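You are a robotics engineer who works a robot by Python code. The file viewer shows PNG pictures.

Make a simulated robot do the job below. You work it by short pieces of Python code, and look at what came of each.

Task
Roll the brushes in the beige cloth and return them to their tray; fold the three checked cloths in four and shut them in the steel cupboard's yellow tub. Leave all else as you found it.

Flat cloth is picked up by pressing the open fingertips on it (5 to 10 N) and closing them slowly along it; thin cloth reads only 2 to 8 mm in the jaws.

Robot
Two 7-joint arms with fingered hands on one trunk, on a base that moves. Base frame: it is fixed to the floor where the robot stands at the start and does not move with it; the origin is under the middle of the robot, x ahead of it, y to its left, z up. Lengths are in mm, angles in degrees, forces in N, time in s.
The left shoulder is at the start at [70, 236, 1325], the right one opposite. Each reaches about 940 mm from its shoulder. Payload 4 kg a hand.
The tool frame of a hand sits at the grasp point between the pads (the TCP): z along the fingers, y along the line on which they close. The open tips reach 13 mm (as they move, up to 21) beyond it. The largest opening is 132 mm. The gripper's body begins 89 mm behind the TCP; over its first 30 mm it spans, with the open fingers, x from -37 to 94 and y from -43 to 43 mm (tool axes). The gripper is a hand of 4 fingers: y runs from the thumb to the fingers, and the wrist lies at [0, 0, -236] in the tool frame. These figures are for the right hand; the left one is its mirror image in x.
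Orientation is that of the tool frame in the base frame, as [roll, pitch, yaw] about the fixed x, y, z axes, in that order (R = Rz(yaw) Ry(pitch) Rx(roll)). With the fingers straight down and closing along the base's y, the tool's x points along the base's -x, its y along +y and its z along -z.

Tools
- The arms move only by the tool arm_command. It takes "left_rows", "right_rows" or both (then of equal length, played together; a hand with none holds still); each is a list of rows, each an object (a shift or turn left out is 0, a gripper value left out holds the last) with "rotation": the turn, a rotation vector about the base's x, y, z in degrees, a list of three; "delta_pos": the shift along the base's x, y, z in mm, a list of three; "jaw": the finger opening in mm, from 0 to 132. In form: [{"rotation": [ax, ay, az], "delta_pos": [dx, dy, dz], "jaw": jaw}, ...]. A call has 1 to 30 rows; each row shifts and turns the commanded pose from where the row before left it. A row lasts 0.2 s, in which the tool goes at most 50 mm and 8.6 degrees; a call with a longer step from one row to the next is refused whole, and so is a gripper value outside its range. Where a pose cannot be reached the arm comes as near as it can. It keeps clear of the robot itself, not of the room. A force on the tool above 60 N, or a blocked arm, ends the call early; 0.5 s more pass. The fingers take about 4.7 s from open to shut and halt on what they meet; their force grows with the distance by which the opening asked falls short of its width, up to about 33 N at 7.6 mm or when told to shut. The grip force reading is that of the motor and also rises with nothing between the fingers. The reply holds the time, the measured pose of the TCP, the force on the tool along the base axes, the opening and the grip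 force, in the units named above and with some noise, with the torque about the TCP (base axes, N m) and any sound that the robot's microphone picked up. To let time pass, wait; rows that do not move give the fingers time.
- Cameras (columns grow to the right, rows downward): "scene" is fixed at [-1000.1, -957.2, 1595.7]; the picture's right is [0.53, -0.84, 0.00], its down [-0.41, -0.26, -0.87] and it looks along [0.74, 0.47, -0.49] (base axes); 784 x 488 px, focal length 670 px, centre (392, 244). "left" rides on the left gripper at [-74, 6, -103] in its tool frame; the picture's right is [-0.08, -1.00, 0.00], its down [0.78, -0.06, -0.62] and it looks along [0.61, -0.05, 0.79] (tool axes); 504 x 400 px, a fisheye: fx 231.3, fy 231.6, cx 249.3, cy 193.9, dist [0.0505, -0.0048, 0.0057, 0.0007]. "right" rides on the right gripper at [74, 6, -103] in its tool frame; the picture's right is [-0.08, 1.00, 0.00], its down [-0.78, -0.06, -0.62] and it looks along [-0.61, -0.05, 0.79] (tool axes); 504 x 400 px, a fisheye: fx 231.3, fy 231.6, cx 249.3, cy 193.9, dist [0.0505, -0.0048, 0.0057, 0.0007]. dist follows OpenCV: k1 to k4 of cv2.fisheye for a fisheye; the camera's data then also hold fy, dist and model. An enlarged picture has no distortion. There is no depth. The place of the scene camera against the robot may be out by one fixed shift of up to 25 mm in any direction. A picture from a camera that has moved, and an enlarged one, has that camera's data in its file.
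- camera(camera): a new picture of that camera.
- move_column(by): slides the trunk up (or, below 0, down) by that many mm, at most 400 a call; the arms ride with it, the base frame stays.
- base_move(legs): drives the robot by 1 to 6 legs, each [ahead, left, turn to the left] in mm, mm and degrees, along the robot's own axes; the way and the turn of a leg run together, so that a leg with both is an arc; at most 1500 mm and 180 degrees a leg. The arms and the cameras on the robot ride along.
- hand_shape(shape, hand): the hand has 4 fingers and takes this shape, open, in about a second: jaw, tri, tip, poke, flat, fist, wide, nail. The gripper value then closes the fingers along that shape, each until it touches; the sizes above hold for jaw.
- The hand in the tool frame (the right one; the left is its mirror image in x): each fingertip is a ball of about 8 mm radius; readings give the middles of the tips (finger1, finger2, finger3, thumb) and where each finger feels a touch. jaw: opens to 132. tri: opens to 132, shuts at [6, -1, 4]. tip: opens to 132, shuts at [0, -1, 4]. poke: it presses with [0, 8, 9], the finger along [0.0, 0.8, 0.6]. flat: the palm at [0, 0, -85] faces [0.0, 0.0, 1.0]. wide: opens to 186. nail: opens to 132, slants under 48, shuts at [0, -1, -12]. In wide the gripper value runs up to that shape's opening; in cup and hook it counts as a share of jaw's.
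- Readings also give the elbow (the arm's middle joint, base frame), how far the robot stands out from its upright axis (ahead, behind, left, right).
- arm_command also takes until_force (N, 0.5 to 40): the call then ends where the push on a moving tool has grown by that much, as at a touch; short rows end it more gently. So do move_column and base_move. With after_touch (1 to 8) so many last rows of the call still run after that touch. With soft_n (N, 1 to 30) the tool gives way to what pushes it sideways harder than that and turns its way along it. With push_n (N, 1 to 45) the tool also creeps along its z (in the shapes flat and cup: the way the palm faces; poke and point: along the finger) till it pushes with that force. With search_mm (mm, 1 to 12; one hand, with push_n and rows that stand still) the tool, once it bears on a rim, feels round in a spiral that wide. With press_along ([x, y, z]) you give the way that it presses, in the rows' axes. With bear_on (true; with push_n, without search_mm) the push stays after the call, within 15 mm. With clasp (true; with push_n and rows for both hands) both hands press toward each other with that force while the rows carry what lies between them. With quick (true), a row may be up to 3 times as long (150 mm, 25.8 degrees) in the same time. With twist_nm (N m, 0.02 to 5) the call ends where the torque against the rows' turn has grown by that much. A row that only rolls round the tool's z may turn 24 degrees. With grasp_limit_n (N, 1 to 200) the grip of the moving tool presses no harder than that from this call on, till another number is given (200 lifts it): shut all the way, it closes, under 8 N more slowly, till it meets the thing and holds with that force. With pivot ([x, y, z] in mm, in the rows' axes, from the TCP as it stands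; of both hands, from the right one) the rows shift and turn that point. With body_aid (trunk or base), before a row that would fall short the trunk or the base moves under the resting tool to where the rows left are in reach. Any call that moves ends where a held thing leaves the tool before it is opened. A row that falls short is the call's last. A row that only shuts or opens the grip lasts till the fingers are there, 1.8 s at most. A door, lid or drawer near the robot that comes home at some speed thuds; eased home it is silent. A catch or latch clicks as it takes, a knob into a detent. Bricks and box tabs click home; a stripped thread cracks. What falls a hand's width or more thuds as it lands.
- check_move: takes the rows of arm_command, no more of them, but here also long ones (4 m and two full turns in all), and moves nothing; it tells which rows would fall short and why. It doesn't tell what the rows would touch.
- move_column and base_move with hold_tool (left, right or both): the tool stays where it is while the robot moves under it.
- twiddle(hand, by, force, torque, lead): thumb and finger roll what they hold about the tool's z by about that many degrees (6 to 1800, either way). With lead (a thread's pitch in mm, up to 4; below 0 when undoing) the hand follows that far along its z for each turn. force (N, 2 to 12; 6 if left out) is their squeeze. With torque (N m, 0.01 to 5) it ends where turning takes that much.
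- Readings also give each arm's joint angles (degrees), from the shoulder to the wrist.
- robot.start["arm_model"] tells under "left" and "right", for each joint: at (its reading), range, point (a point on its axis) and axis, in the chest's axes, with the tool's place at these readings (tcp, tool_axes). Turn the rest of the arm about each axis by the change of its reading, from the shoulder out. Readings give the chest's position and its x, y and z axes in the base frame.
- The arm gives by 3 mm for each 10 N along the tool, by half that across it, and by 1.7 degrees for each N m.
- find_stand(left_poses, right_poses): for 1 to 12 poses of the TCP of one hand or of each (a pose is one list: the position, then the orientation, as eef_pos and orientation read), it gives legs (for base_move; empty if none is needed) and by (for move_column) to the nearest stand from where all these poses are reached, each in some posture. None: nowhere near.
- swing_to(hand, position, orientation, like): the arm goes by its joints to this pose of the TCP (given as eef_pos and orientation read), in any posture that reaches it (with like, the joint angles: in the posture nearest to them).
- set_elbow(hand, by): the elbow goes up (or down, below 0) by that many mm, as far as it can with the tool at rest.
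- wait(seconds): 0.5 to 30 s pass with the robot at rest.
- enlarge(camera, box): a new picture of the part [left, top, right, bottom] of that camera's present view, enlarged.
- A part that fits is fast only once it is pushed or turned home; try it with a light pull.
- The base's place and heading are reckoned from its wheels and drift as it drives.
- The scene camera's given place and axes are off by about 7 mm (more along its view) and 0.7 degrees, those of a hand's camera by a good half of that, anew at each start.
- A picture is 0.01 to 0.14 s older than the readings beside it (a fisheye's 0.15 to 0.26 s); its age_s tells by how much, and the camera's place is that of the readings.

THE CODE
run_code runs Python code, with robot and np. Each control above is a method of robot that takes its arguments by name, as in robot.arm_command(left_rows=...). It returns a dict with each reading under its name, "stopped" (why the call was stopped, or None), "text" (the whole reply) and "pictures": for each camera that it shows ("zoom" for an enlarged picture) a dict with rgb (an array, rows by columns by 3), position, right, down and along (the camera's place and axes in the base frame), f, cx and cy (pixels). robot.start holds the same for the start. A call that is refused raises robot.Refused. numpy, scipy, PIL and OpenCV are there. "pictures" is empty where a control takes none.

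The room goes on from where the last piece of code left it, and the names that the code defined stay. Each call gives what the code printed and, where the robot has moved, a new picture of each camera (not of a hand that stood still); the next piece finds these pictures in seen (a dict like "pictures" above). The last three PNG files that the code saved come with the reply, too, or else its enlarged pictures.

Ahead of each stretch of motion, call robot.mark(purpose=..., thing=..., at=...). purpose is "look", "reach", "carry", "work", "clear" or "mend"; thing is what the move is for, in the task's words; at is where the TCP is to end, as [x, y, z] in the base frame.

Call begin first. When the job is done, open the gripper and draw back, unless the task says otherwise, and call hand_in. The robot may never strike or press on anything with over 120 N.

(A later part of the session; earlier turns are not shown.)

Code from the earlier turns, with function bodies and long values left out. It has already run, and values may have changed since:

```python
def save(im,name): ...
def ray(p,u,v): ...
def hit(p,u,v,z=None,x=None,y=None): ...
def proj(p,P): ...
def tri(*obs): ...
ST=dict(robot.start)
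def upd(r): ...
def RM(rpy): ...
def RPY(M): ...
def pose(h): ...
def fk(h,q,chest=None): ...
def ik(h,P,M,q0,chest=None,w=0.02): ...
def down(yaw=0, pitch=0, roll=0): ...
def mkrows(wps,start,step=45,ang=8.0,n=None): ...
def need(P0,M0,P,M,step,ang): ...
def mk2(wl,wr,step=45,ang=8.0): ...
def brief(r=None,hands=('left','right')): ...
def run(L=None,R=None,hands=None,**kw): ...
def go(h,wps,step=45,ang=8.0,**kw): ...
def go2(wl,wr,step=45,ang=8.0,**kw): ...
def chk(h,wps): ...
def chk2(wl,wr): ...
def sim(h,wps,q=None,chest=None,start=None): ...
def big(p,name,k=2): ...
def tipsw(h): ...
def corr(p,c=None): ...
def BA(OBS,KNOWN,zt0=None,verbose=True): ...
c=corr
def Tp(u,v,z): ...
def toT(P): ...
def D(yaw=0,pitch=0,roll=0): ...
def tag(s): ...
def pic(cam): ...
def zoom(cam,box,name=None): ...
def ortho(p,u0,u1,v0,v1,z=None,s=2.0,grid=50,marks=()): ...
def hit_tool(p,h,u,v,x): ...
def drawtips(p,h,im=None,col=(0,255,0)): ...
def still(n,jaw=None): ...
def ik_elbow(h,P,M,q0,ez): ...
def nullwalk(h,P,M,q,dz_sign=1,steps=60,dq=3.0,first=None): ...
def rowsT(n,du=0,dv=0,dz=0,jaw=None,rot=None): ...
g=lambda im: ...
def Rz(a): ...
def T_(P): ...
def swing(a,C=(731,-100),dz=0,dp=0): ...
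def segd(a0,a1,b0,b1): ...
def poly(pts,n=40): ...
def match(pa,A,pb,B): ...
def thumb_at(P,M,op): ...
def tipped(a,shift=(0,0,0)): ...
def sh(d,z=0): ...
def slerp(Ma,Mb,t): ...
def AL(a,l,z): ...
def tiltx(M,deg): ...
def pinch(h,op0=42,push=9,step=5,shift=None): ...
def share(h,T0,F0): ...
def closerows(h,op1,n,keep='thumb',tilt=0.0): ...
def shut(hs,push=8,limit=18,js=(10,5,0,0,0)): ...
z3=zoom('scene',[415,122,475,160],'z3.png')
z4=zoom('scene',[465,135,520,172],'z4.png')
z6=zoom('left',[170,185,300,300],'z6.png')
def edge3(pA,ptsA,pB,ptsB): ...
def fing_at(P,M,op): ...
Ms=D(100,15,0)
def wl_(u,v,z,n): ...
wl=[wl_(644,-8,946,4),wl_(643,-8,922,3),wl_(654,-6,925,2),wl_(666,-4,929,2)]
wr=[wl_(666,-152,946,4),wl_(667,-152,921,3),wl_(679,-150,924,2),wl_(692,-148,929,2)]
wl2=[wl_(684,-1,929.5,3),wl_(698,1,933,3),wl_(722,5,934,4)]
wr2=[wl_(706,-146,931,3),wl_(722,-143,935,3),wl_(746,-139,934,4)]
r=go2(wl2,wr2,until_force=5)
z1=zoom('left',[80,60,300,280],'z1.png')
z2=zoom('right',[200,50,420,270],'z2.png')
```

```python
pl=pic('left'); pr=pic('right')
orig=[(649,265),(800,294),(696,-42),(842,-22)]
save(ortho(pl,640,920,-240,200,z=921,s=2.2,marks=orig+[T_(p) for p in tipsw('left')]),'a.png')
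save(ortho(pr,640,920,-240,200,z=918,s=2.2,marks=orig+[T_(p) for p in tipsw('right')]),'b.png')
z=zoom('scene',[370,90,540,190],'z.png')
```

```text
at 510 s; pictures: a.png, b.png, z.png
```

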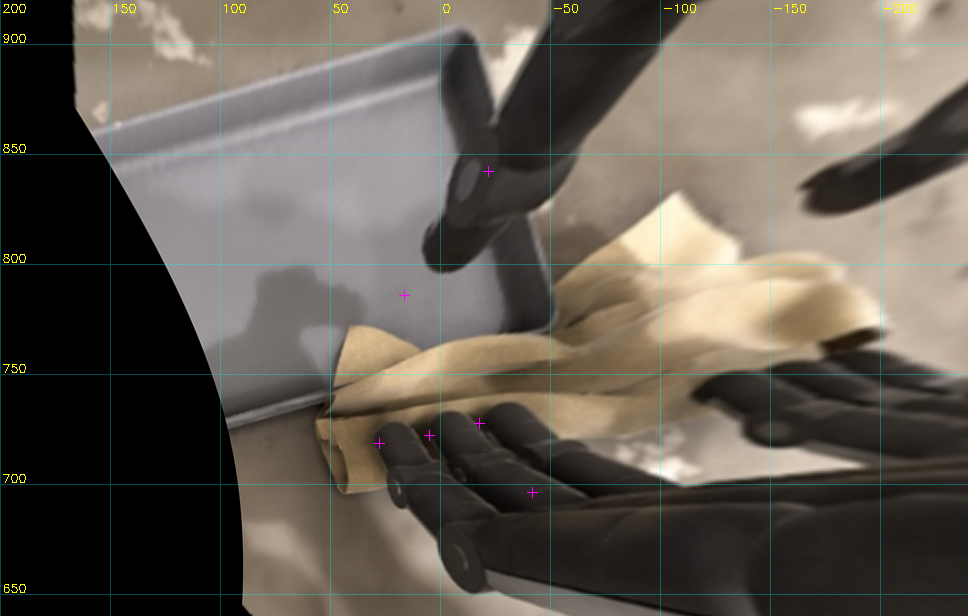

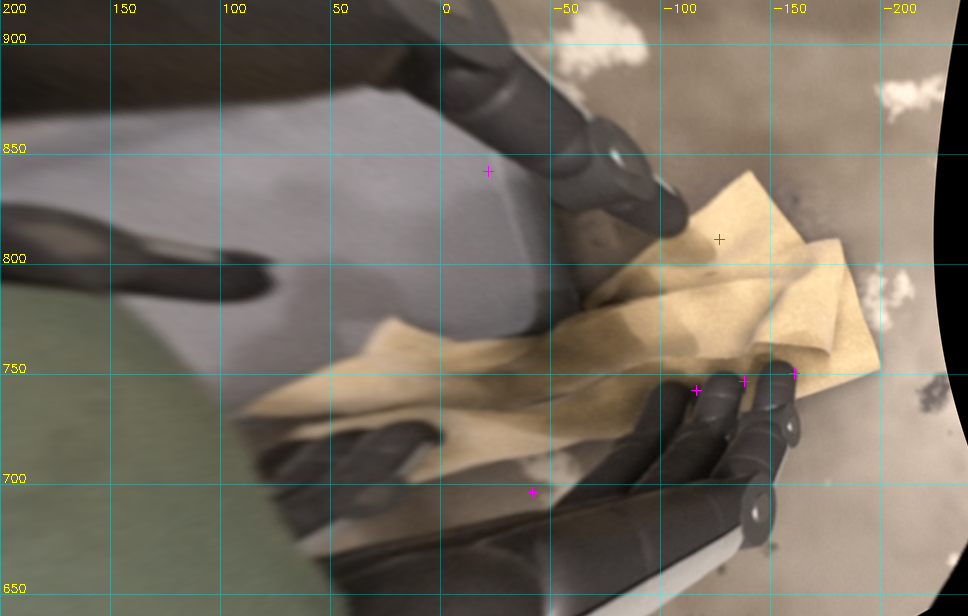

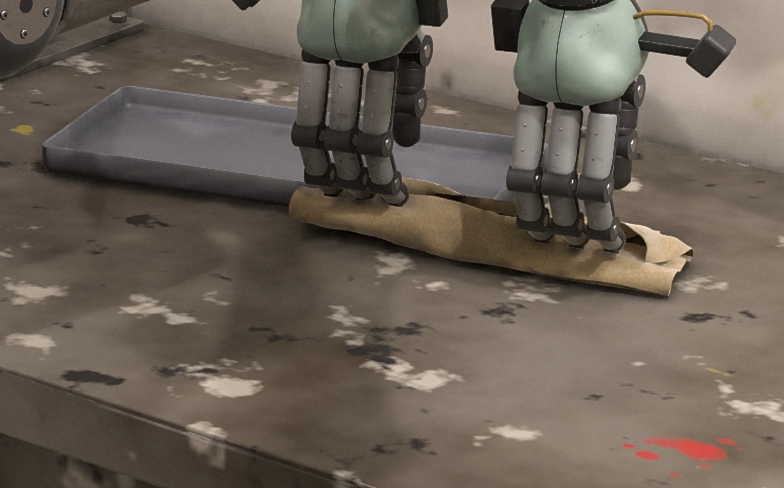

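```python
def wf(u,v,z,yaw,pitch,n,op=50,roll=0,jaw=None):
    M=D(yaw,pitch,roll); return (fing_at(Tp(u,v,z),M,op),M,jaw,n)
wr=[wf(764,-134,934,104,19,4),wf(786,-128,934,104,24,4),wf(808,-122,931,104,28,4)]
r=chk('right',wr)
if 'every row' in r['text']:
    robot.mark(purpose='work',thing='beige cloth',at=wr[-1][0].tolist())
    r=run(L=still(4),push_n=9,press_along=[0,0,-1],bear_on=True)
    print([T_(p) for p in tipsw('left')])
    r=go('right',wr[:2],until_force=5)
    print([T_(p) for p in tipsw('right')])
    z=zoom('scene',[415,105,535,180],'z.png')
    z1=zoom('left',[80,60,320,300],'z1.png')
    z2=zoom('right',[150,40,390,280],'z2.png')
```

```text
every row is in reach
right fingertips at the last pose, as now bent (base frame): [[789.0, -241.0, 933.0], [787.0, -218.0, 931.0], [785.0, -195.0, 928.0], [846.0, -209.0, 963.0]]
l p [749.0, -79.5, 941.9] o [-165.1, -3.0, -87.2] F [1.0, 2.0, 6.5] op 48.8 g 0.1 q [25, -7, -7, 75, 47, -82, 152]
  > left joints allow a turn about the tool's z of: [360.0, -40.0]
  > stops so far: 1, the hardest at 64 N
[array([718.8,  27.8, 927.5]), array([725.2,   6. , 929.2]), array([727.7, -17.4, 929.9]), array([786.2,  16.7, 946.7])]
STOPPED: stopped in row 4 (right hand): the force on the tool changed by as much as was asked; the commanded pose now lies on the row's line, as far along as the tool got
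r p [760.4, -224.3, 949.5] o [-163.8, -3.4, -85.5] F [-0.3, -0.6, 1.3] op 50.8 g 0.0 q [77, -14, -118, 34, -56, -1, -47]
  > right joints allow a turn about the tool's z of: [330.0, -150.0]
  > stops so far: 1, the hardest at 64 N
  > stopped in row 4 (right hand): the force on the tool changed by as much as was asked; the commanded pose now lies on the row's line, as far along as the tool got
[array([ 756.5, -160. ,  937.6]), array([ 752.1, -137.5,  936. ]), array([ 746.8, -115. ,  932.7]), array([ 816. , -124.6,  956.8])]
at 513 s; pictures: scene, right, left, z.png, z1.png, z2.png
```

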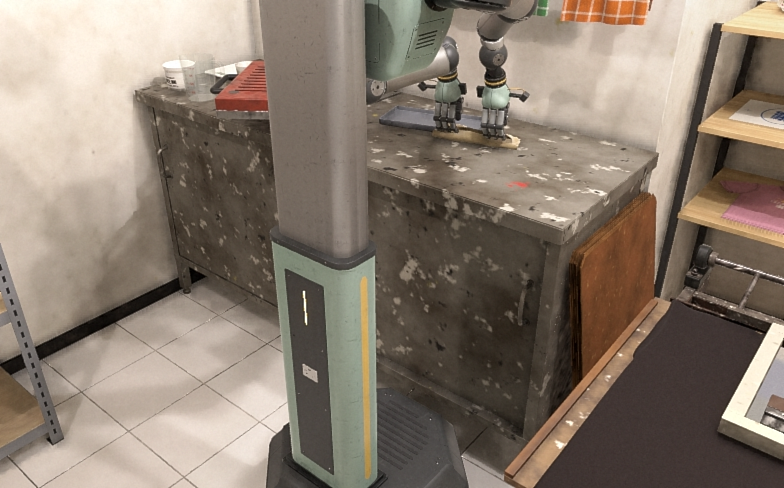

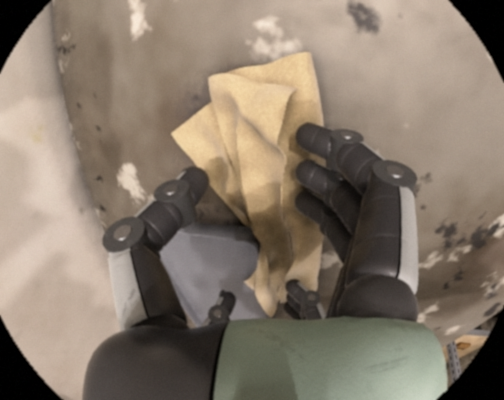

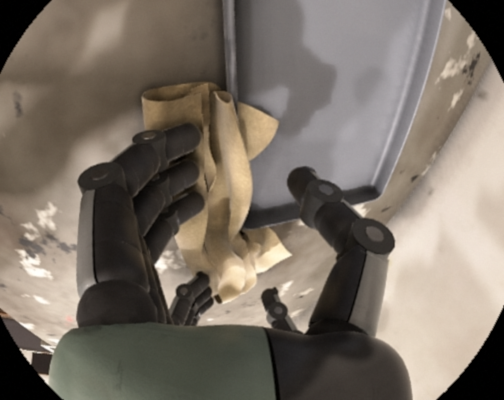

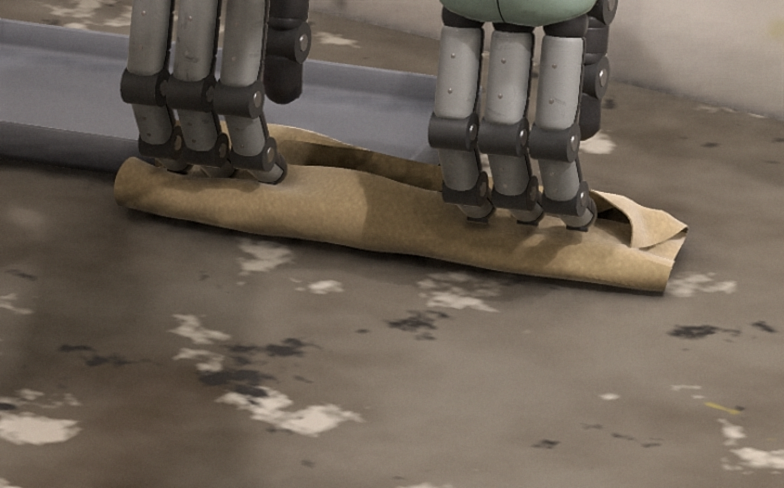

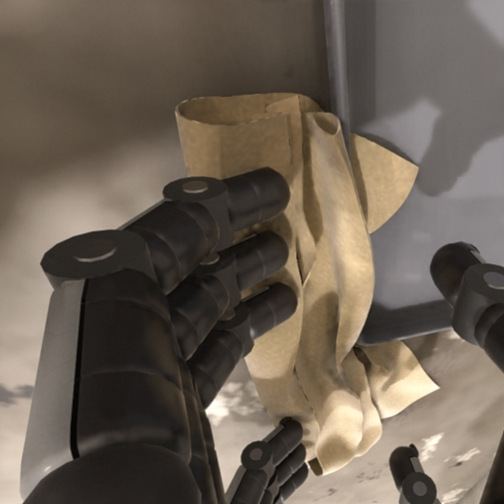

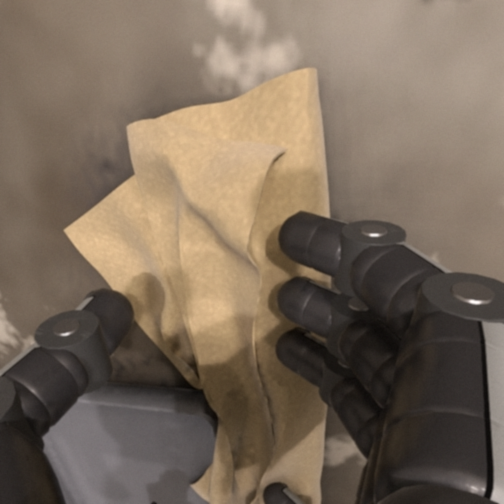

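```python
wr=[wf(756,-136,939,104,17,1,roll=-2),wf(772,-132,938,104,20,3,roll=-3),wf(792,-127,936,104,25,3,roll=-4),wf(812,-121,932,104,29,3,roll=-4)]
r=chk('right',wr)
if 'every row' in r['text']:
    r=go('right',wr[:3])
    print([T_(p) for p in tipsw('right')]); brief(None,['left'])
    z=zoom('scene',[415,105,535,180],'z.png')
    z1=zoom('left',[80,60,320,300],'z1.png')
    z2=zoom('right',[150,40,390,280],'z2.png')
```

```text
every row is in reach
right fingertips at the last pose, as now bent (base frame): [[794.0, -240.0, 935.0], [793.0, -217.0, 931.0], [791.0, -195.0, 927.0], [852.0, -208.0, 964.0]]
r p [799.5, -216.0, 952.3] o [-156.6, -9.7, -86.1] F [0.3, -0.1, 0.4] op 50.5 g 0.1 q [56, -13, -55, 31, -32, -59, -112]
  > right joints allow a turn about the tool's z of: [90.0, -80.0]
  > stops so far: 1, the hardest at 64 N
[array([ 796.2, -148.2,  939.4]), array([ 792.2, -126. ,  935.2]), array([ 788.2, -104.6,  931. ]), array([ 852.5, -110.7,  963.9])]
l p [748.5, -80.7, 926.9] o [-165.3, -3.1, -87.3] F [0.5, 0.6, 7.9] op 49.2 g 0.0 q [24, -8, -4, 73, 45, -80, 152]
at 517 s; pictures: scene, right, left, z.png, z1.png, z2.png
```

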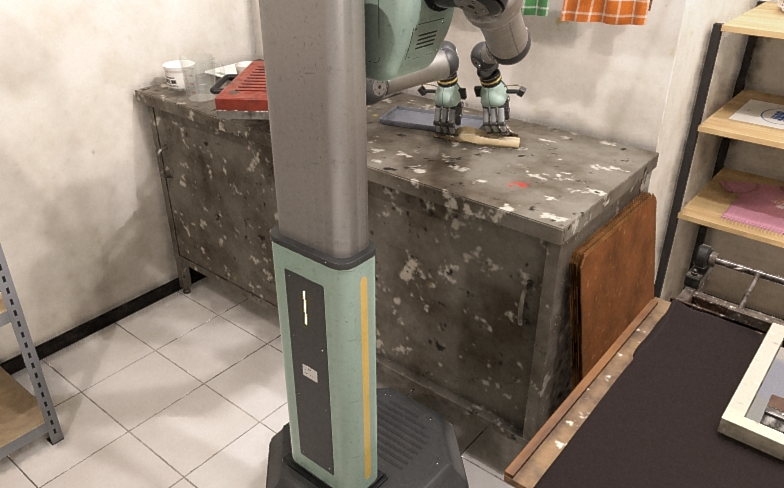

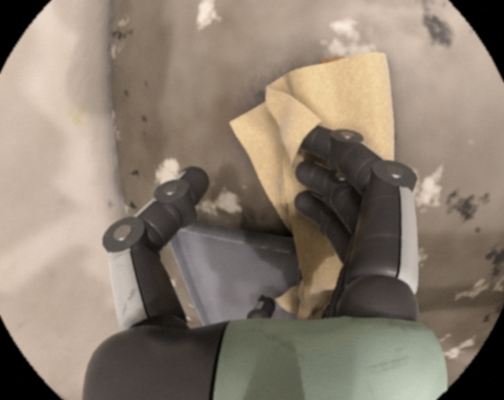

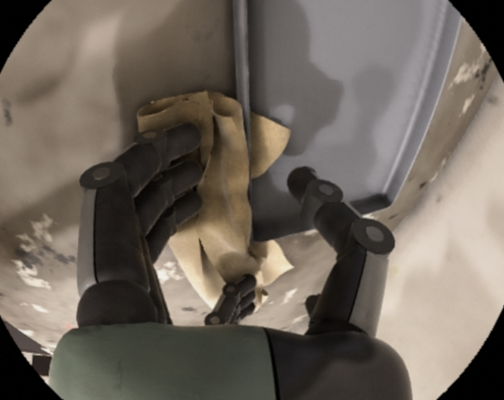

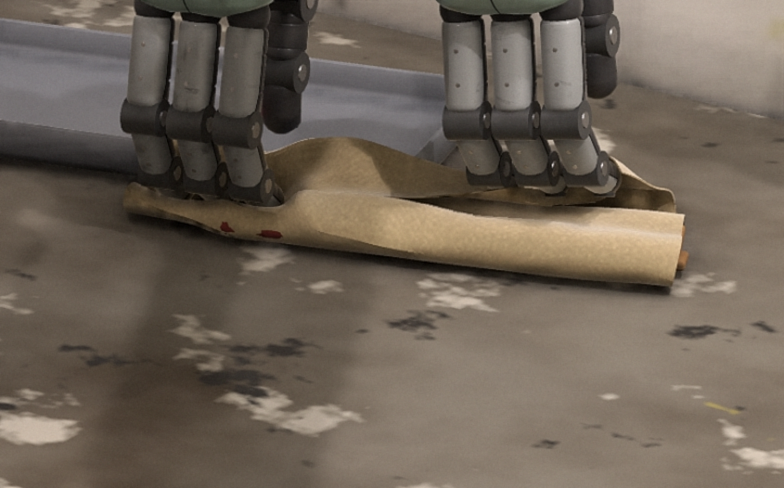

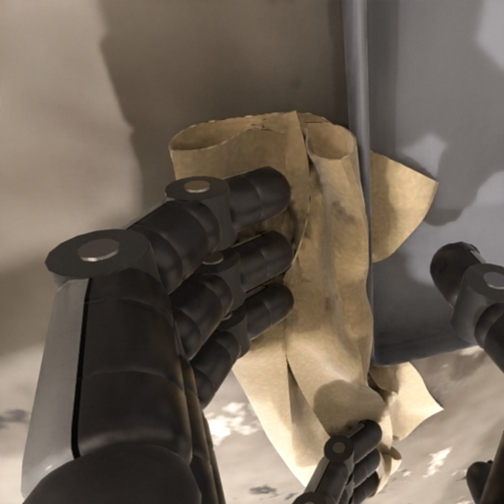

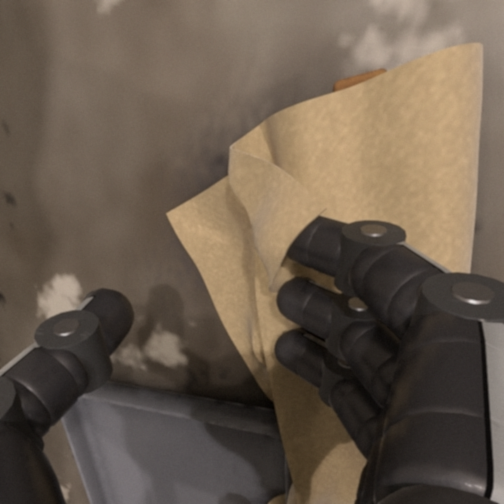

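```python
z3=zoom('scene',[430,125,470,150],'z3.png')
z4=zoom('scene',[485,120,530,155],'z4.png')
print([T_(p) for p in tipsw('left')], ST.get('left_touch'))
for a in [(226,227),(270,233)]: print([T_(hit(c(z),*a,z=zz)) for zz in (908,912)])
```

```text
[array([718.4,  26.6, 912.6]), array([722.5,   4.1, 913.5]), array([725.8, -19. , 915. ]), array([785.9,  15.4, 931.6])] [None, None, [23.4, 49.5, -2.2], None]
[array([704.2, -10.9, 908. ]), array([695.3, -16.9, 912. ])]
[array([710.6, -30.6, 908. ]), array([701.6, -36.5, 912. ])]
at 517 s; pictures: z3.png, z4.png
```

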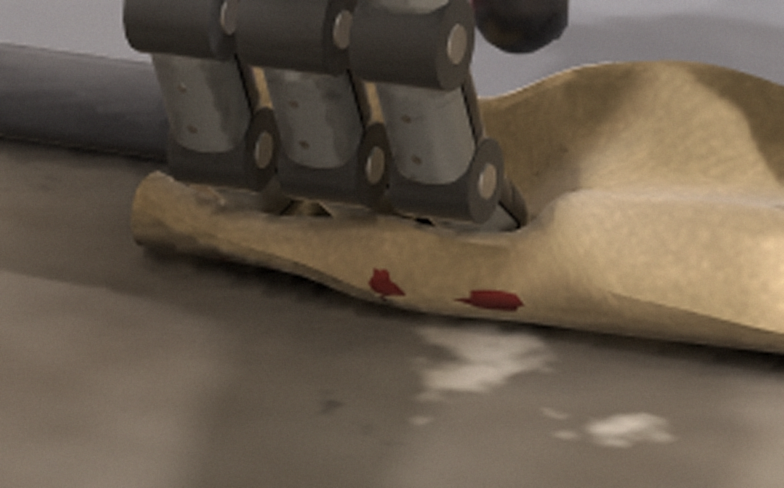

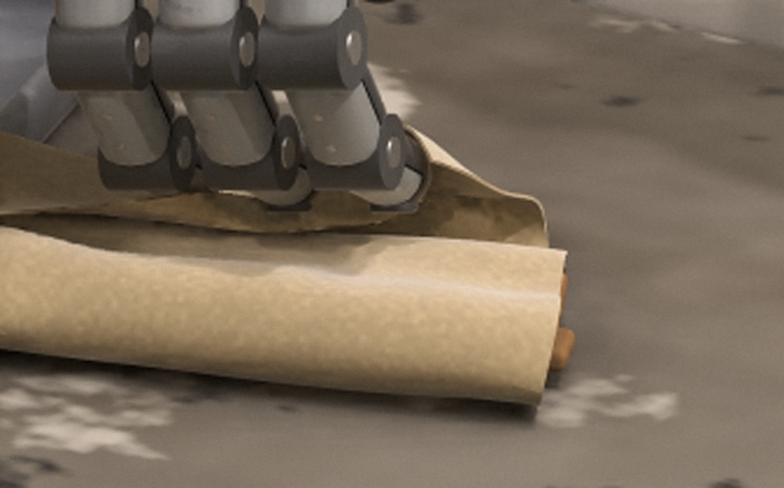

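```python
wl=[wl_(726,4.5,917,2),wl_(732,5.5,924,2),wl_(742,7,933,2),wl_(760,10,942,3),wl_(778,13,945,3)]
wr=[wf(794,-126,937,104,25,2,roll=-4),wf(797,-125,938,104,26,2,roll=-4),wf(803,-123,940,104,28,2,roll=-4),wf(813,-120,943,104,31,3,roll=-4),wf(824,-117,945,104,34,3,roll=-4)]
r=chk2(wl,wr)
if 'every row' in r['text']:
    r=go2(wl,wr)
    print([T_(p) for p in tipsw('left')],[T_(p) for p in tipsw('right')])
    z=zoom('scene',[415,105,535,180],'z.png')
    z1=zoom('left',[40,60,320,340],'z1.png')
    z2=zoom('right',[180,40,440,300],'z2.png')
```

```text
every row is in reach
left fingertips at the last pose, as now bent (base frame): [[774.0, -57.0, 940.0], [775.0, -80.0, 941.0], [775.0, -103.0, 942.0], [839.0, -76.0, 959.0]]
right fingertips at the last pose, as now bent (base frame): [[806.0, -238.0, 949.0], [805.0, -215.0, 945.0], [804.0, -193.0, 941.0], [861.0, -205.0, 983.0]]
l p [805.0, -78.2, 954.2] o [-165.3, -2.3, -87.3] F [0.0, 0.0, 0.0] op 49.5 g 0.1 q [34, -7, -3, 63, 35, -80, 160]
r p [830.0, -209.5, 966.4] o [-147.2, -10.8, -87.2] F [0.6, -0.7, 0.3] op 50.5 g 0.0 q [56, -12, -64, 34, -23, -55, -112]
  > left joints allow a turn about the tool's z of: [360.0, 0.0]
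  > right joints allow a turn about the tool's z of: [80.0, -90.0]
  > stops so far: 1, the hardest at 64 N
[array([774.2,  36. , 940.2]), array([778.3,  13.5, 940.8]), array([781.7,  -9.1, 940.5]), array([841.7,  24.6, 958.9])] [array([ 828.4, -138.2,  949.6]), array([ 824.9, -115.9,  945.1]), array([821.4, -94.6, 940.5]), array([ 879.6, -100.4,  983.2])]
at 521 s; pictures: scene, right, left, z.png, z1.png, z2.png
```

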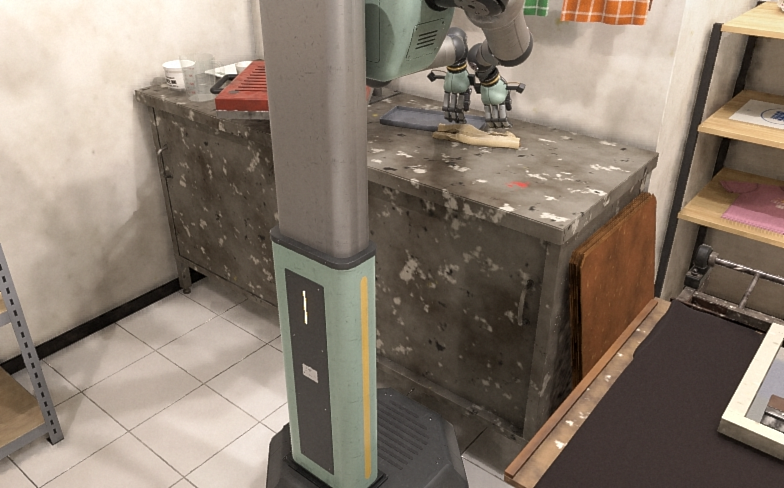

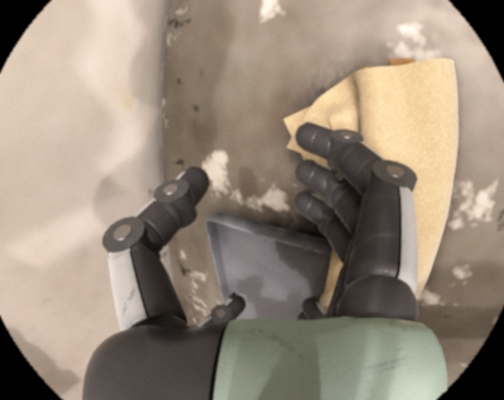

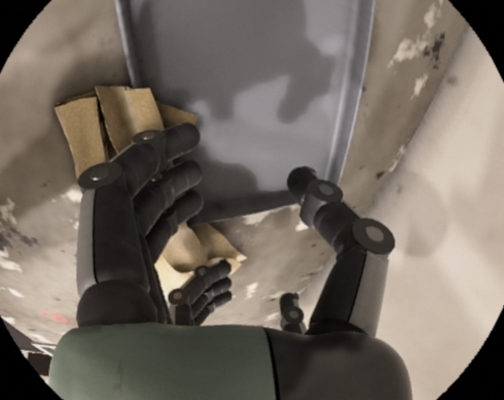

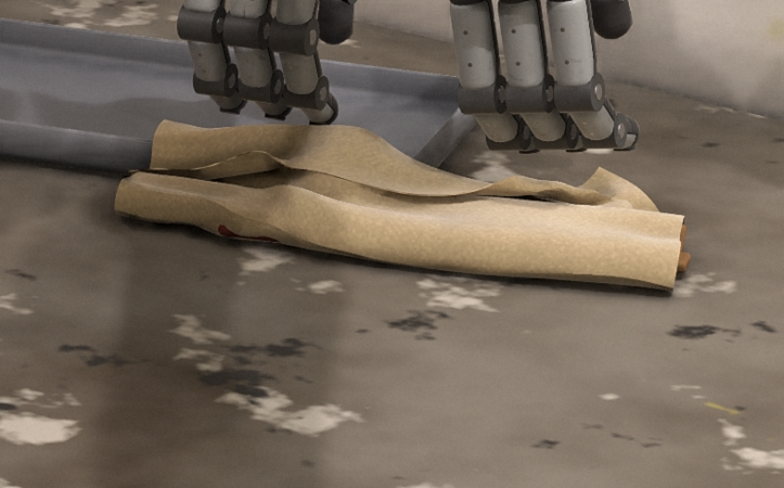

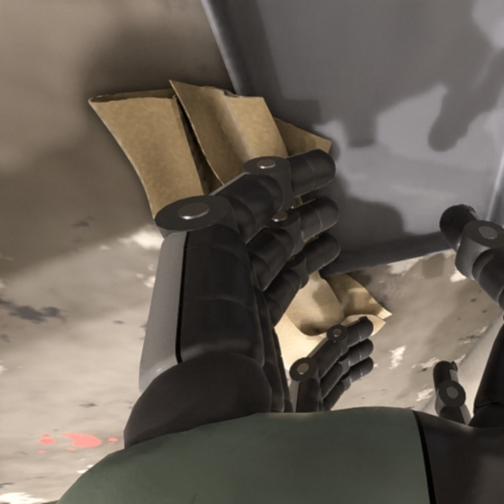

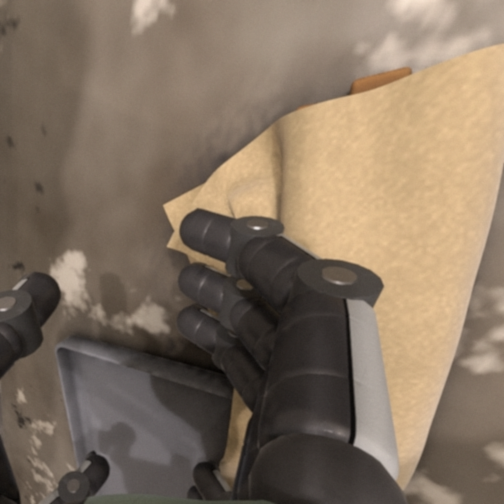

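```python
z3=zoom('scene',[432,125,472,150],'z3.png')
z4=zoom('scene',[465,122,525,159],'z4.png')
z5=zoom('left',[40,65,200,225],'z5.png')
```

```text
at 521 s; pictures: z3.png, z4.png, z5.png
```

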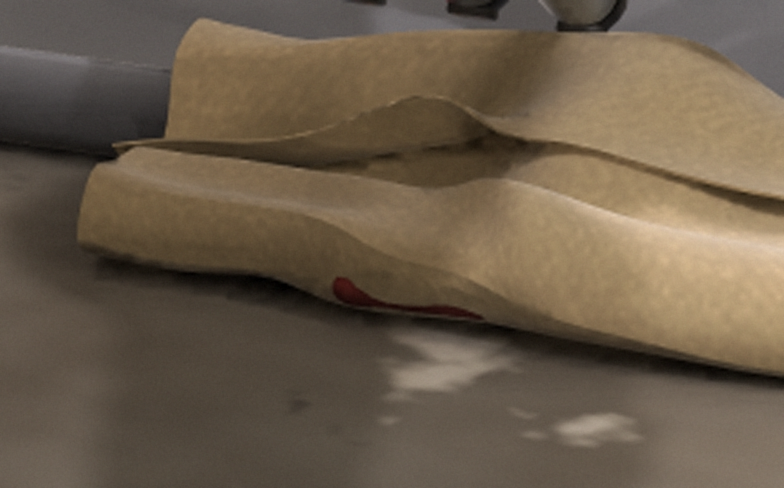

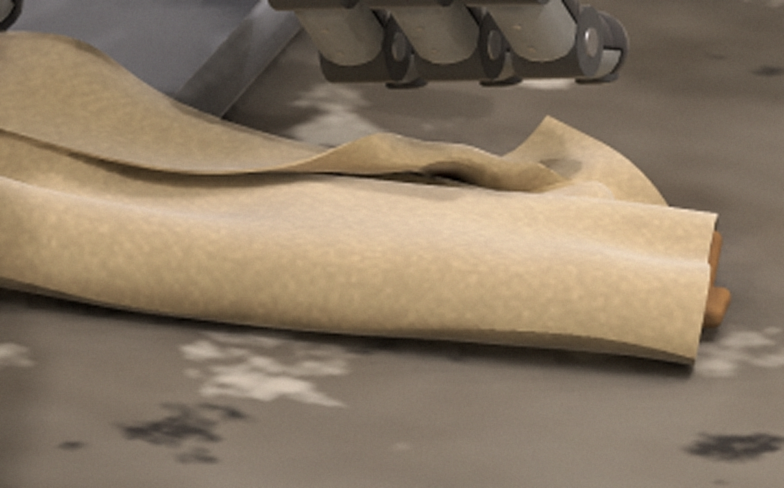

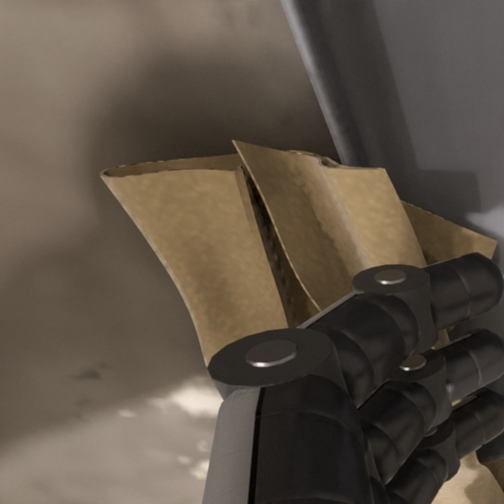

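```python
for nm,a,b in [('hemcornerL',(234,140),(113,145)),('apexL',(385,169),(205,20)),('foldL',(103,174),(95,165))]:
    P,res=tri((c(z5),*a),(c(z3),*b)); print(nm,T_(P),res)
edge3(z5,[(255,185),(275,230),(295,275),(315,305)],z3,[(113,145),(200,141),(290,137),(350,118),(420,96),(460,105),(500,133),(580,146),(680,175),(783,203)])
# scene-only estimates of the edge further right, assuming it lies on the line u(v)
def online(p,a,ufun):
    zs=np.linspace(905,960,221); Ps=np.array([toT(hit(c(p),*a,z=q)) for q in zs])
    i=np.argmin(abs(Ps[:,0]-ufun(Ps[:,1]))); return Ps[i].round(1)
for off in (728,738):
    uf=lambda v: off-0.27*v
    print(off,[online(z3,a,uf) for a in [(420,96),(500,133),(680,175)]],[online(z4,a,uf) for a in [(0,130),(100,162),(200,174),(290,168),(380,133)]])
pl=pic('left');pr=pic('right')
z6=zoom('left',[130,200,290,330],'z6.png')
save(ortho(pr,640,920,-240,100,z=920,s=2.5,marks=[T_(p) for p in tipsw('right')]),'b.png')
```

```text
hemcornerL [719.8  53.8 915.5] [1.2, 1.2]
apexL [753.4  57.6 930.4] [0.9, 0.9]
foldL [696.   42.1 920.8] [0.3, 0.3]
(255, 185) [723.3  43.9 917.3] [0.2, 0.2]
(275, 230) [726.4  33.7 919.3] [0.1, 0.1]
(295, 275) [729.6  22.8 921.4] [0.1, 0.1]
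(315, 305) [734.1  15.8 924.3] [0.1, 0.1]
728 [array([730. ,  -6.6, 936. ]), array([734. , -22.1, 931.2]), array([743.4, -55.8, 928.2])] [array([738.9, -41. , 930.5]), array([745.1, -64.2, 926.5]), array([751.2, -86.8, 927.2]), array([ 756.6, -106.6,  931.8]), array([ 762.1, -125.6,  942.8])]
738 [array([738.3,  -1.1, 932.5]), array([742.3, -16.6, 927.8]), array([751.7, -50.6, 924.8])] [array([747.7, -35.4, 926.8]), array([754. , -58.6, 922.8]), array([760. , -81.4, 923.5]), array([ 765.5, -101.3,  928. ]), array([ 770.7, -120.7,  939.2])]
at 521 s; pictures: z6.png, b.png
```

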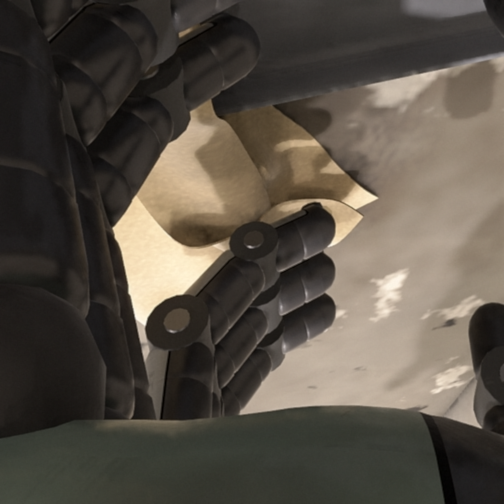

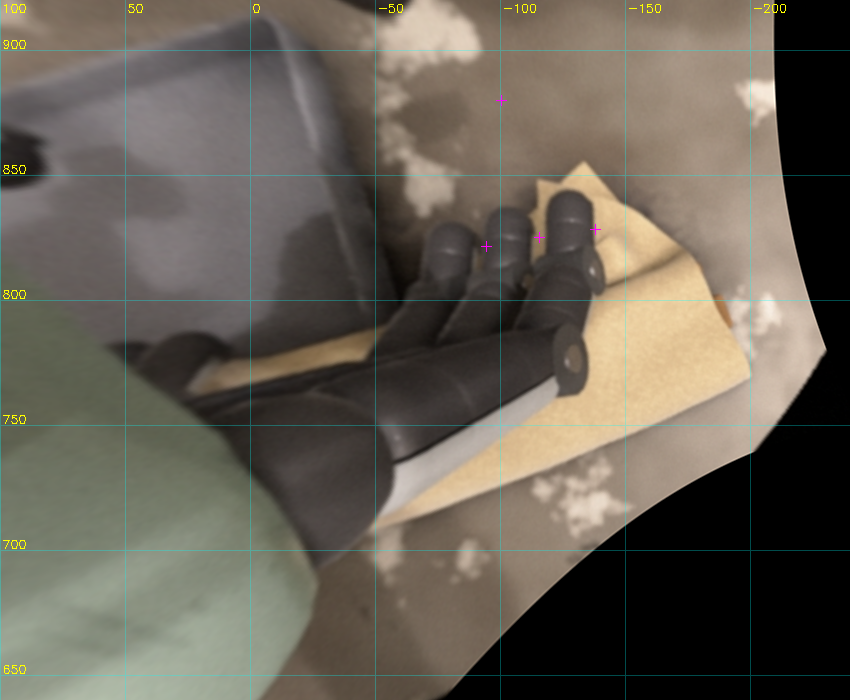

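```python
def thumb_at(P,M,op): return P-M@np.array([0,-(op/2+9.5),4.2])
def wt(u,v,z,yaw,pitch,n,op=60,roll=0,jaw=None):
    M=D(yaw,pitch,roll); return (thumb_at(Tp(u,v,z),M,op),M,jaw,n)
wr=[(Tp(830,-135,995),D(102,30,-2),None,2),(Tp(730,-290,1010),D(98,15,5),None,6),(Tp(690,-370,1010),D(100,8,12),None,7),(None,None,None,8)]
wl=[(Tp(800,17,985),D(88,15,0),None,2),(Tp(790,0,1005),D(45,12,0),56,6),(Tp(790,-50,1005),D(-8,12,0),60,7),wt(775,-118,975,-68,14,8,jaw=60)]
r=chk2(wl,wr)
if 'every row' in r['text']:
    robot.mark(purpose='reach',thing='beige cloth',at=wl[-1][0].tolist())
    r=go2(wl,wr)
    print([T_(p) for p in tipsw('left')])
    pl=pic('left');pr=pic('right')
    z=zoom('scene',[415,105,535,180],'z.png')
    big(pl,'l.png')
    save(ortho(pl,640,920,-240,120,z=920,s=2.5,marks=[T_(p) for p in tipsw('left')]),'a.png')
```

```text
right hand would fall short: row 11, 12, 13, 14, 15 (row 11: the arm would meet the robot's body; short by 11.0 mm and 1.0 degrees; another posture of the arm reaches the last pose; with body_aid the robot looks for a place from which the rows are in reach)
left fingertips at the last pose, as now bent (base frame): [[829.0, -213.0, 993.0], [823.0, -191.0, 991.0], [819.0, -169.0, 988.0], [760.0, -209.0, 977.0]]
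right fingertips at the last pose, as now bent (base frame): [[611.0, -474.0, 996.0], [610.0, -451.0, 1000.0], [608.0, -429.0, 1004.0], [676.0, -448.0, 1014.0]]
at 521 s; pictures: scene
```

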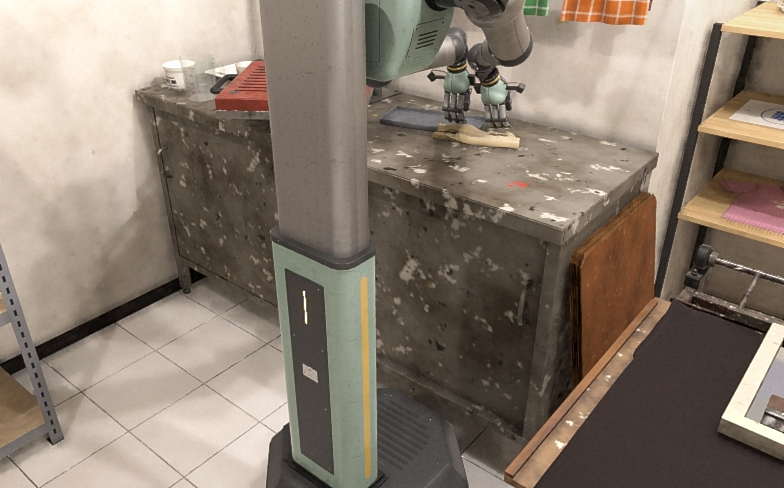

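```python
print(T_(ST['right_elbow']),T_(ST['left_elbow']))
for cand in [[(Tp(790,-290,1005),D(98,25,5),None,6),(Tp(770,-380,1005),D(100,18,10),None,7)],
             [(Tp(760,-290,1005),D(98,20,10),None,6),(Tp(740,-370,1005),D(100,14,20),None,7)],
             [(Tp(760,-290,1005),D(98,20,0),None,6),(Tp(740,-390,1005),D(100,10,0),None,7)]]:
    wr=[(Tp(830,-135,995),D(102,30,-2),None,2)]+cand+[(None,None,None,8)]
    r=chk2(wl,wr)
```

```text
[ 462. -320. 1274.] [ 393.7   10.5 1179. ]
every row is in reach
left fingertips at the last pose, as now bent (base frame): [[829.0, -213.0, 993.0], [823.0, -191.0, 991.0], [819.0, -169.0, 988.0], [760.0, -209.0, 977.0]]
right fingertips at the last pose, as now bent (base frame): [[692.0, -494.0, 987.0], [689.0, -471.0, 990.0], [687.0, -448.0, 992.0], [753.0, -467.0, 1014.0]]
every row is in reach
left fingertips at the last pose, as now bent (base frame): [[829.0, -213.0, 993.0], [823.0, -191.0, 991.0], [819.0, -169.0, 988.0], [760.0, -209.0, 977.0]]
right fingertips at the last pose, as now bent (base frame): [[663.0, -478.0, 985.0], [660.0, -456.0, 991.0], [657.0, -434.0, 998.0], [724.0, -454.0, 1013.0]]
every row is in reach
left fingertips at the last pose, as now bent (base frame): [[829.0, -213.0, 993.0], [823.0, -191.0, 991.0], [819.0, -169.0, 988.0], [760.0, -209.0, 977.0]]
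right fingertips at the last pose, as now bent (base frame): [[657.0, -501.0, 996.0], [656.0, -478.0, 995.0], [655.0, -455.0, 994.0], [722.0, -474.0, 1009.0]]
at 521 s; pictures: scene
```

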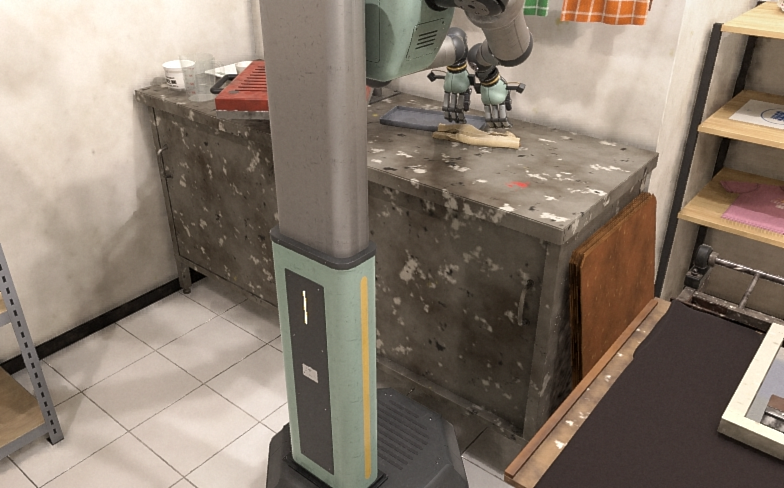

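```python
wr=[(Tp(830,-135,995),D(102,30,-2),None,2),(Tp(760,-290,1005),D(98,20,10),None,6),(Tp(740,-370,1005),D(100,14,20),None,7),(None,None,None,8)]
robot.mark(purpose='reach',thing='beige cloth',at=wl[-1][0].tolist())
r=go2(wl,wr)
print([T_(p) for p in tipsw('left')])
pl=pic('left');pr=pic('right')
z=zoom('scene',[415,105,535,180],'z.png')
big(pl,'l.png')
save(ortho(pl,640,920,-240,120,z=920,s=2.5,marks=[T_(p) for p in tipsw('left')]),'a.png')
```

```text
l p [790.9, -200.1, 988.6] o [167.5, 5.3, 104.6] F [2.4, -1.9, -1.6] op 59.0 g 0.1 q [39, -4, -14, 60, -28, -85, 64]
r p [690.0, -456.3, 1005.4] o [-162.2, 16.8, -82.0] F [0.0, -0.5, 0.4] op 50.5 g 0.1 q [41, 27, -25, 73, -84, -37, -91]
  > left joints allow a turn about the tool's z of: [350.0, -170.0]
  > right joints allow a turn about the tool's z of: [260.0, -90.0]
  > stops so far: 1, the hardest at 64 N
[array([ 853.3, -110.6,  994.3]), array([844.3, -90.3, 992.3]), array([836.3, -67.9, 988.2]), array([ 774.5, -118.2,  976.2])]
at 527 s; pictures: scene, right, left, z.png, l.png, a.png
```

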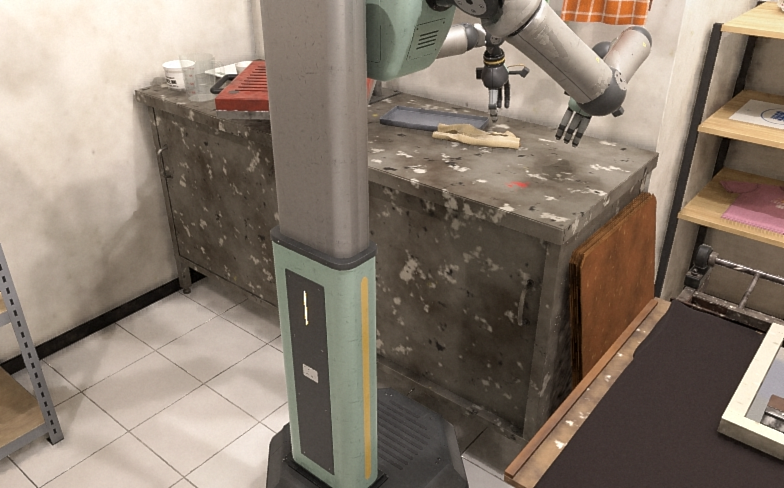

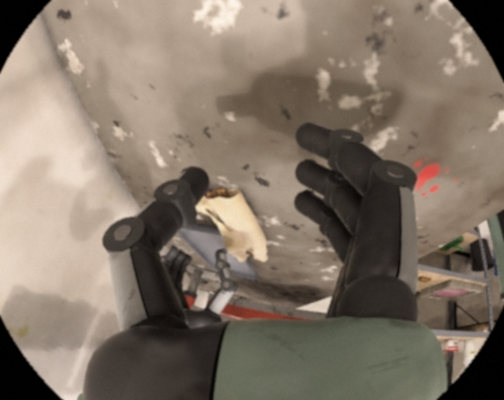

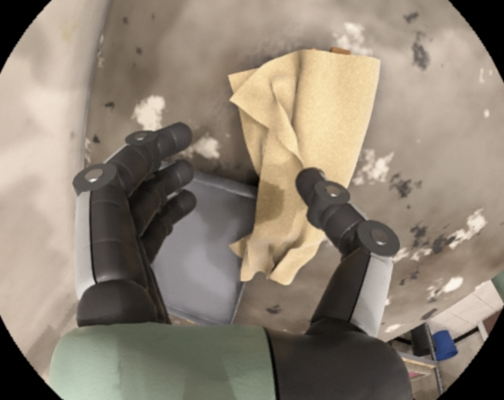

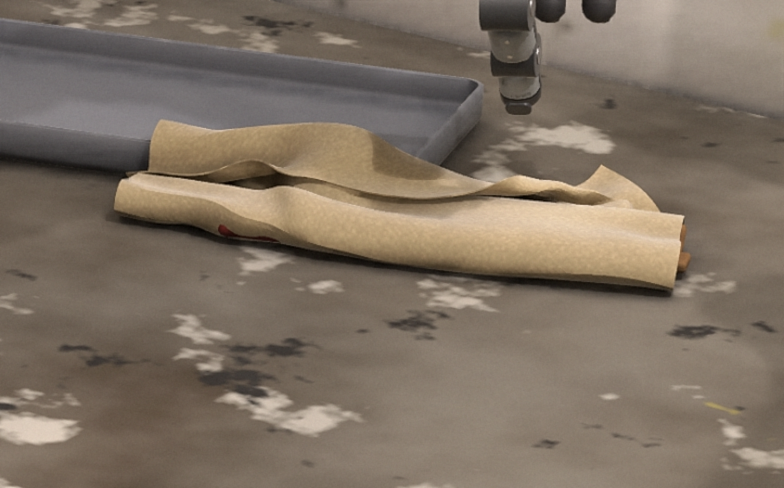

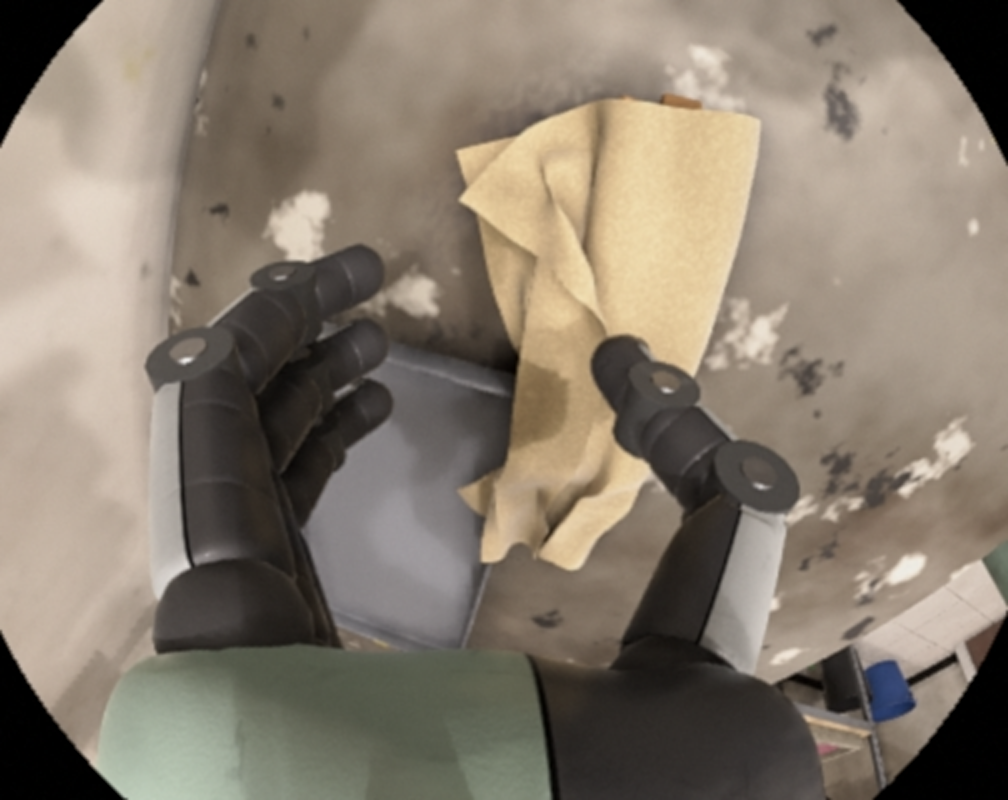

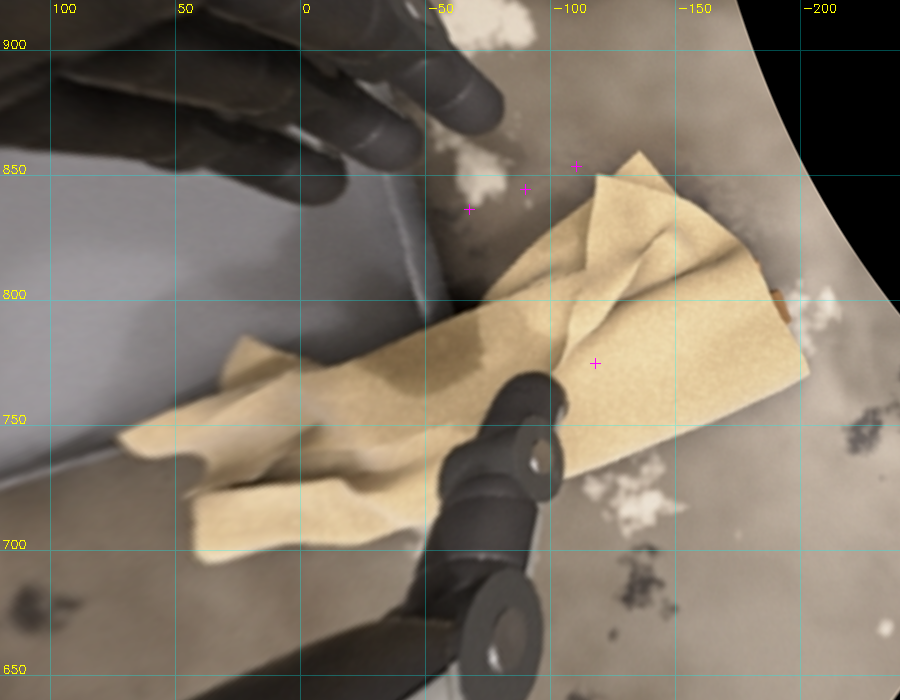

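```python
z1=zoom('left',[215,35,395,215],'z1.png')
z2=zoom('right',[185,175,285,275],'z2.png')
z4=zoom('scene',[465,122,525,159],'z4.png')
```

```text
at 527 s; pictures: z1.png, z2.png, z4.png
```

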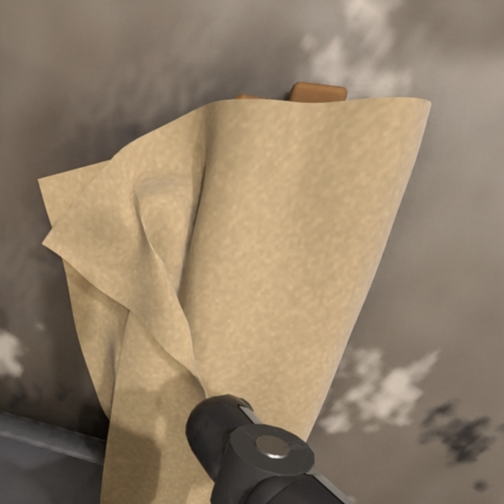

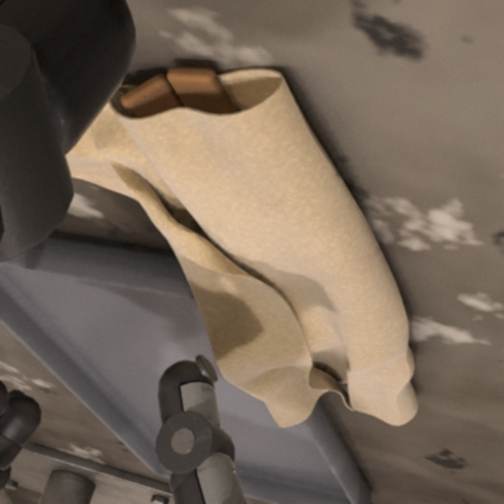

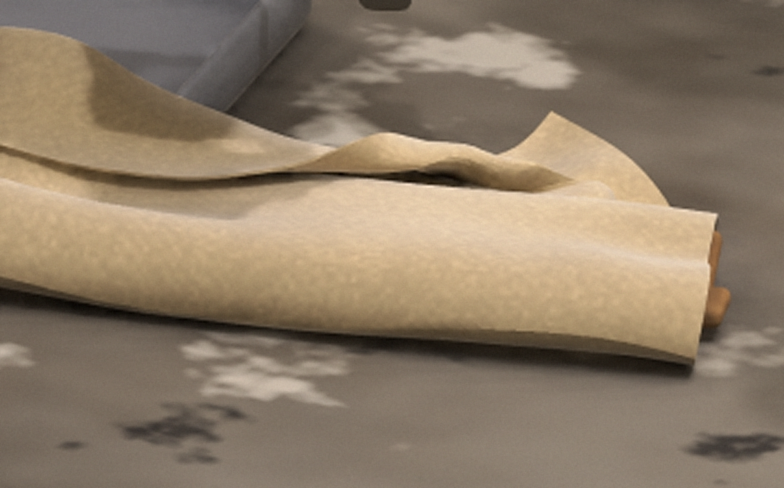

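```python
print('pleat crease')
edge3(z1,[(140,215),(160,265),(180,310),(190,350),(205,385)],z4,[(200,180),(290,170),(350,170),(420,170),(470,175),(510,190),(560,182)])
edge3(z1,[(140,215),(160,265),(180,310),(190,350),(205,385)],z2,[(118,165),(150,195),(180,225),(215,245),(250,275),(280,300),(305,345),(312,385)])
print('top ridge'); edge3(z1,[(140,215),(160,265),(180,310),(190,350)],z4,[(290,168),(340,148),(385,132),(440,141),(480,148),(530,162),(575,180)])
for nm,a,b in [('corner',(42,242),(553,111)),('T far at end',(212,101),(716,213))]:
    P,res=tri((c(z1),*a),(c(z4),*b)); print(nm,T_(P),res)
for nm,a,b in [('fold end',(431,100),(284,73)),('mid head',(320,83),(192,72)),('T far end',(212,101),(115,108))]:
    P,res=tri((c(z1),*a),(c(z2),*b)); print(nm,T_(P),res)
print('valley',[T_(hit(c(z1),*a,z=914)) for a in [(205,150),(195,220),(183,290)]])
```

```text
pleat crease
(140, 215) [ 823.3 -140.3  917.1] [2.2, 2.2]
(160, 265) [ 810.3 -132.2  917.5] [0.0, 0.0]
(180, 310) [ 796.6 -124.3  923.5] [0.0, 0.0]
(190, 350) [ 785.9 -114.5  924.8] [0.1, 0.1]
(205, 385) [ 774.3 -106.8  926.3] [0.0, 0.0]
(140, 215) [ 819.3 -141.7  921.3] [5.0, 5.0]
(160, 265) [ 810.3 -132.9  920.9] [0.0, 0.0]
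(180, 310) [ 796.9 -124.8  925.4] [0.0, 0.0]
(190, 350) [ 786.3 -115.1  926.3] [0.1, 0.1]
(205, 385) [ 774.4 -107.1  927.2] [0.1, 0.1]
top ridge
(140, 215) [ 824.  -141.9  918.1] [0.6, 0.6]
(160, 265) [ 810.4 -133.8  925.1] [0.0, 0.0]
(180, 310) [ 797.4 -126.1  930.4] [0.0, 0.0]
(190, 350) [ 787.5 -117.2  933.3] [0.0, 0.0]
corner [ 849.3 -119.8  922.6] [0.1, 0.1]
T far at end [ 821.4 -178.5  919.7] [0.3, 0.3]
fold end [ 765.3 -205.9  908.9] [2.0, 2.0]
mid head [ 793.8 -195.1  910.5] [3.0, 3.0]
T far end [ 817.2 -177.1  919.9] [4.2, 4.2]
valley [array([ 816.1, -167.3,  914. ]), array([ 807.7, -149.3,  914. ]), array([ 798.6, -128.4,  914. ])]
at 527 s; pictures: none, as the robot has not moved
```

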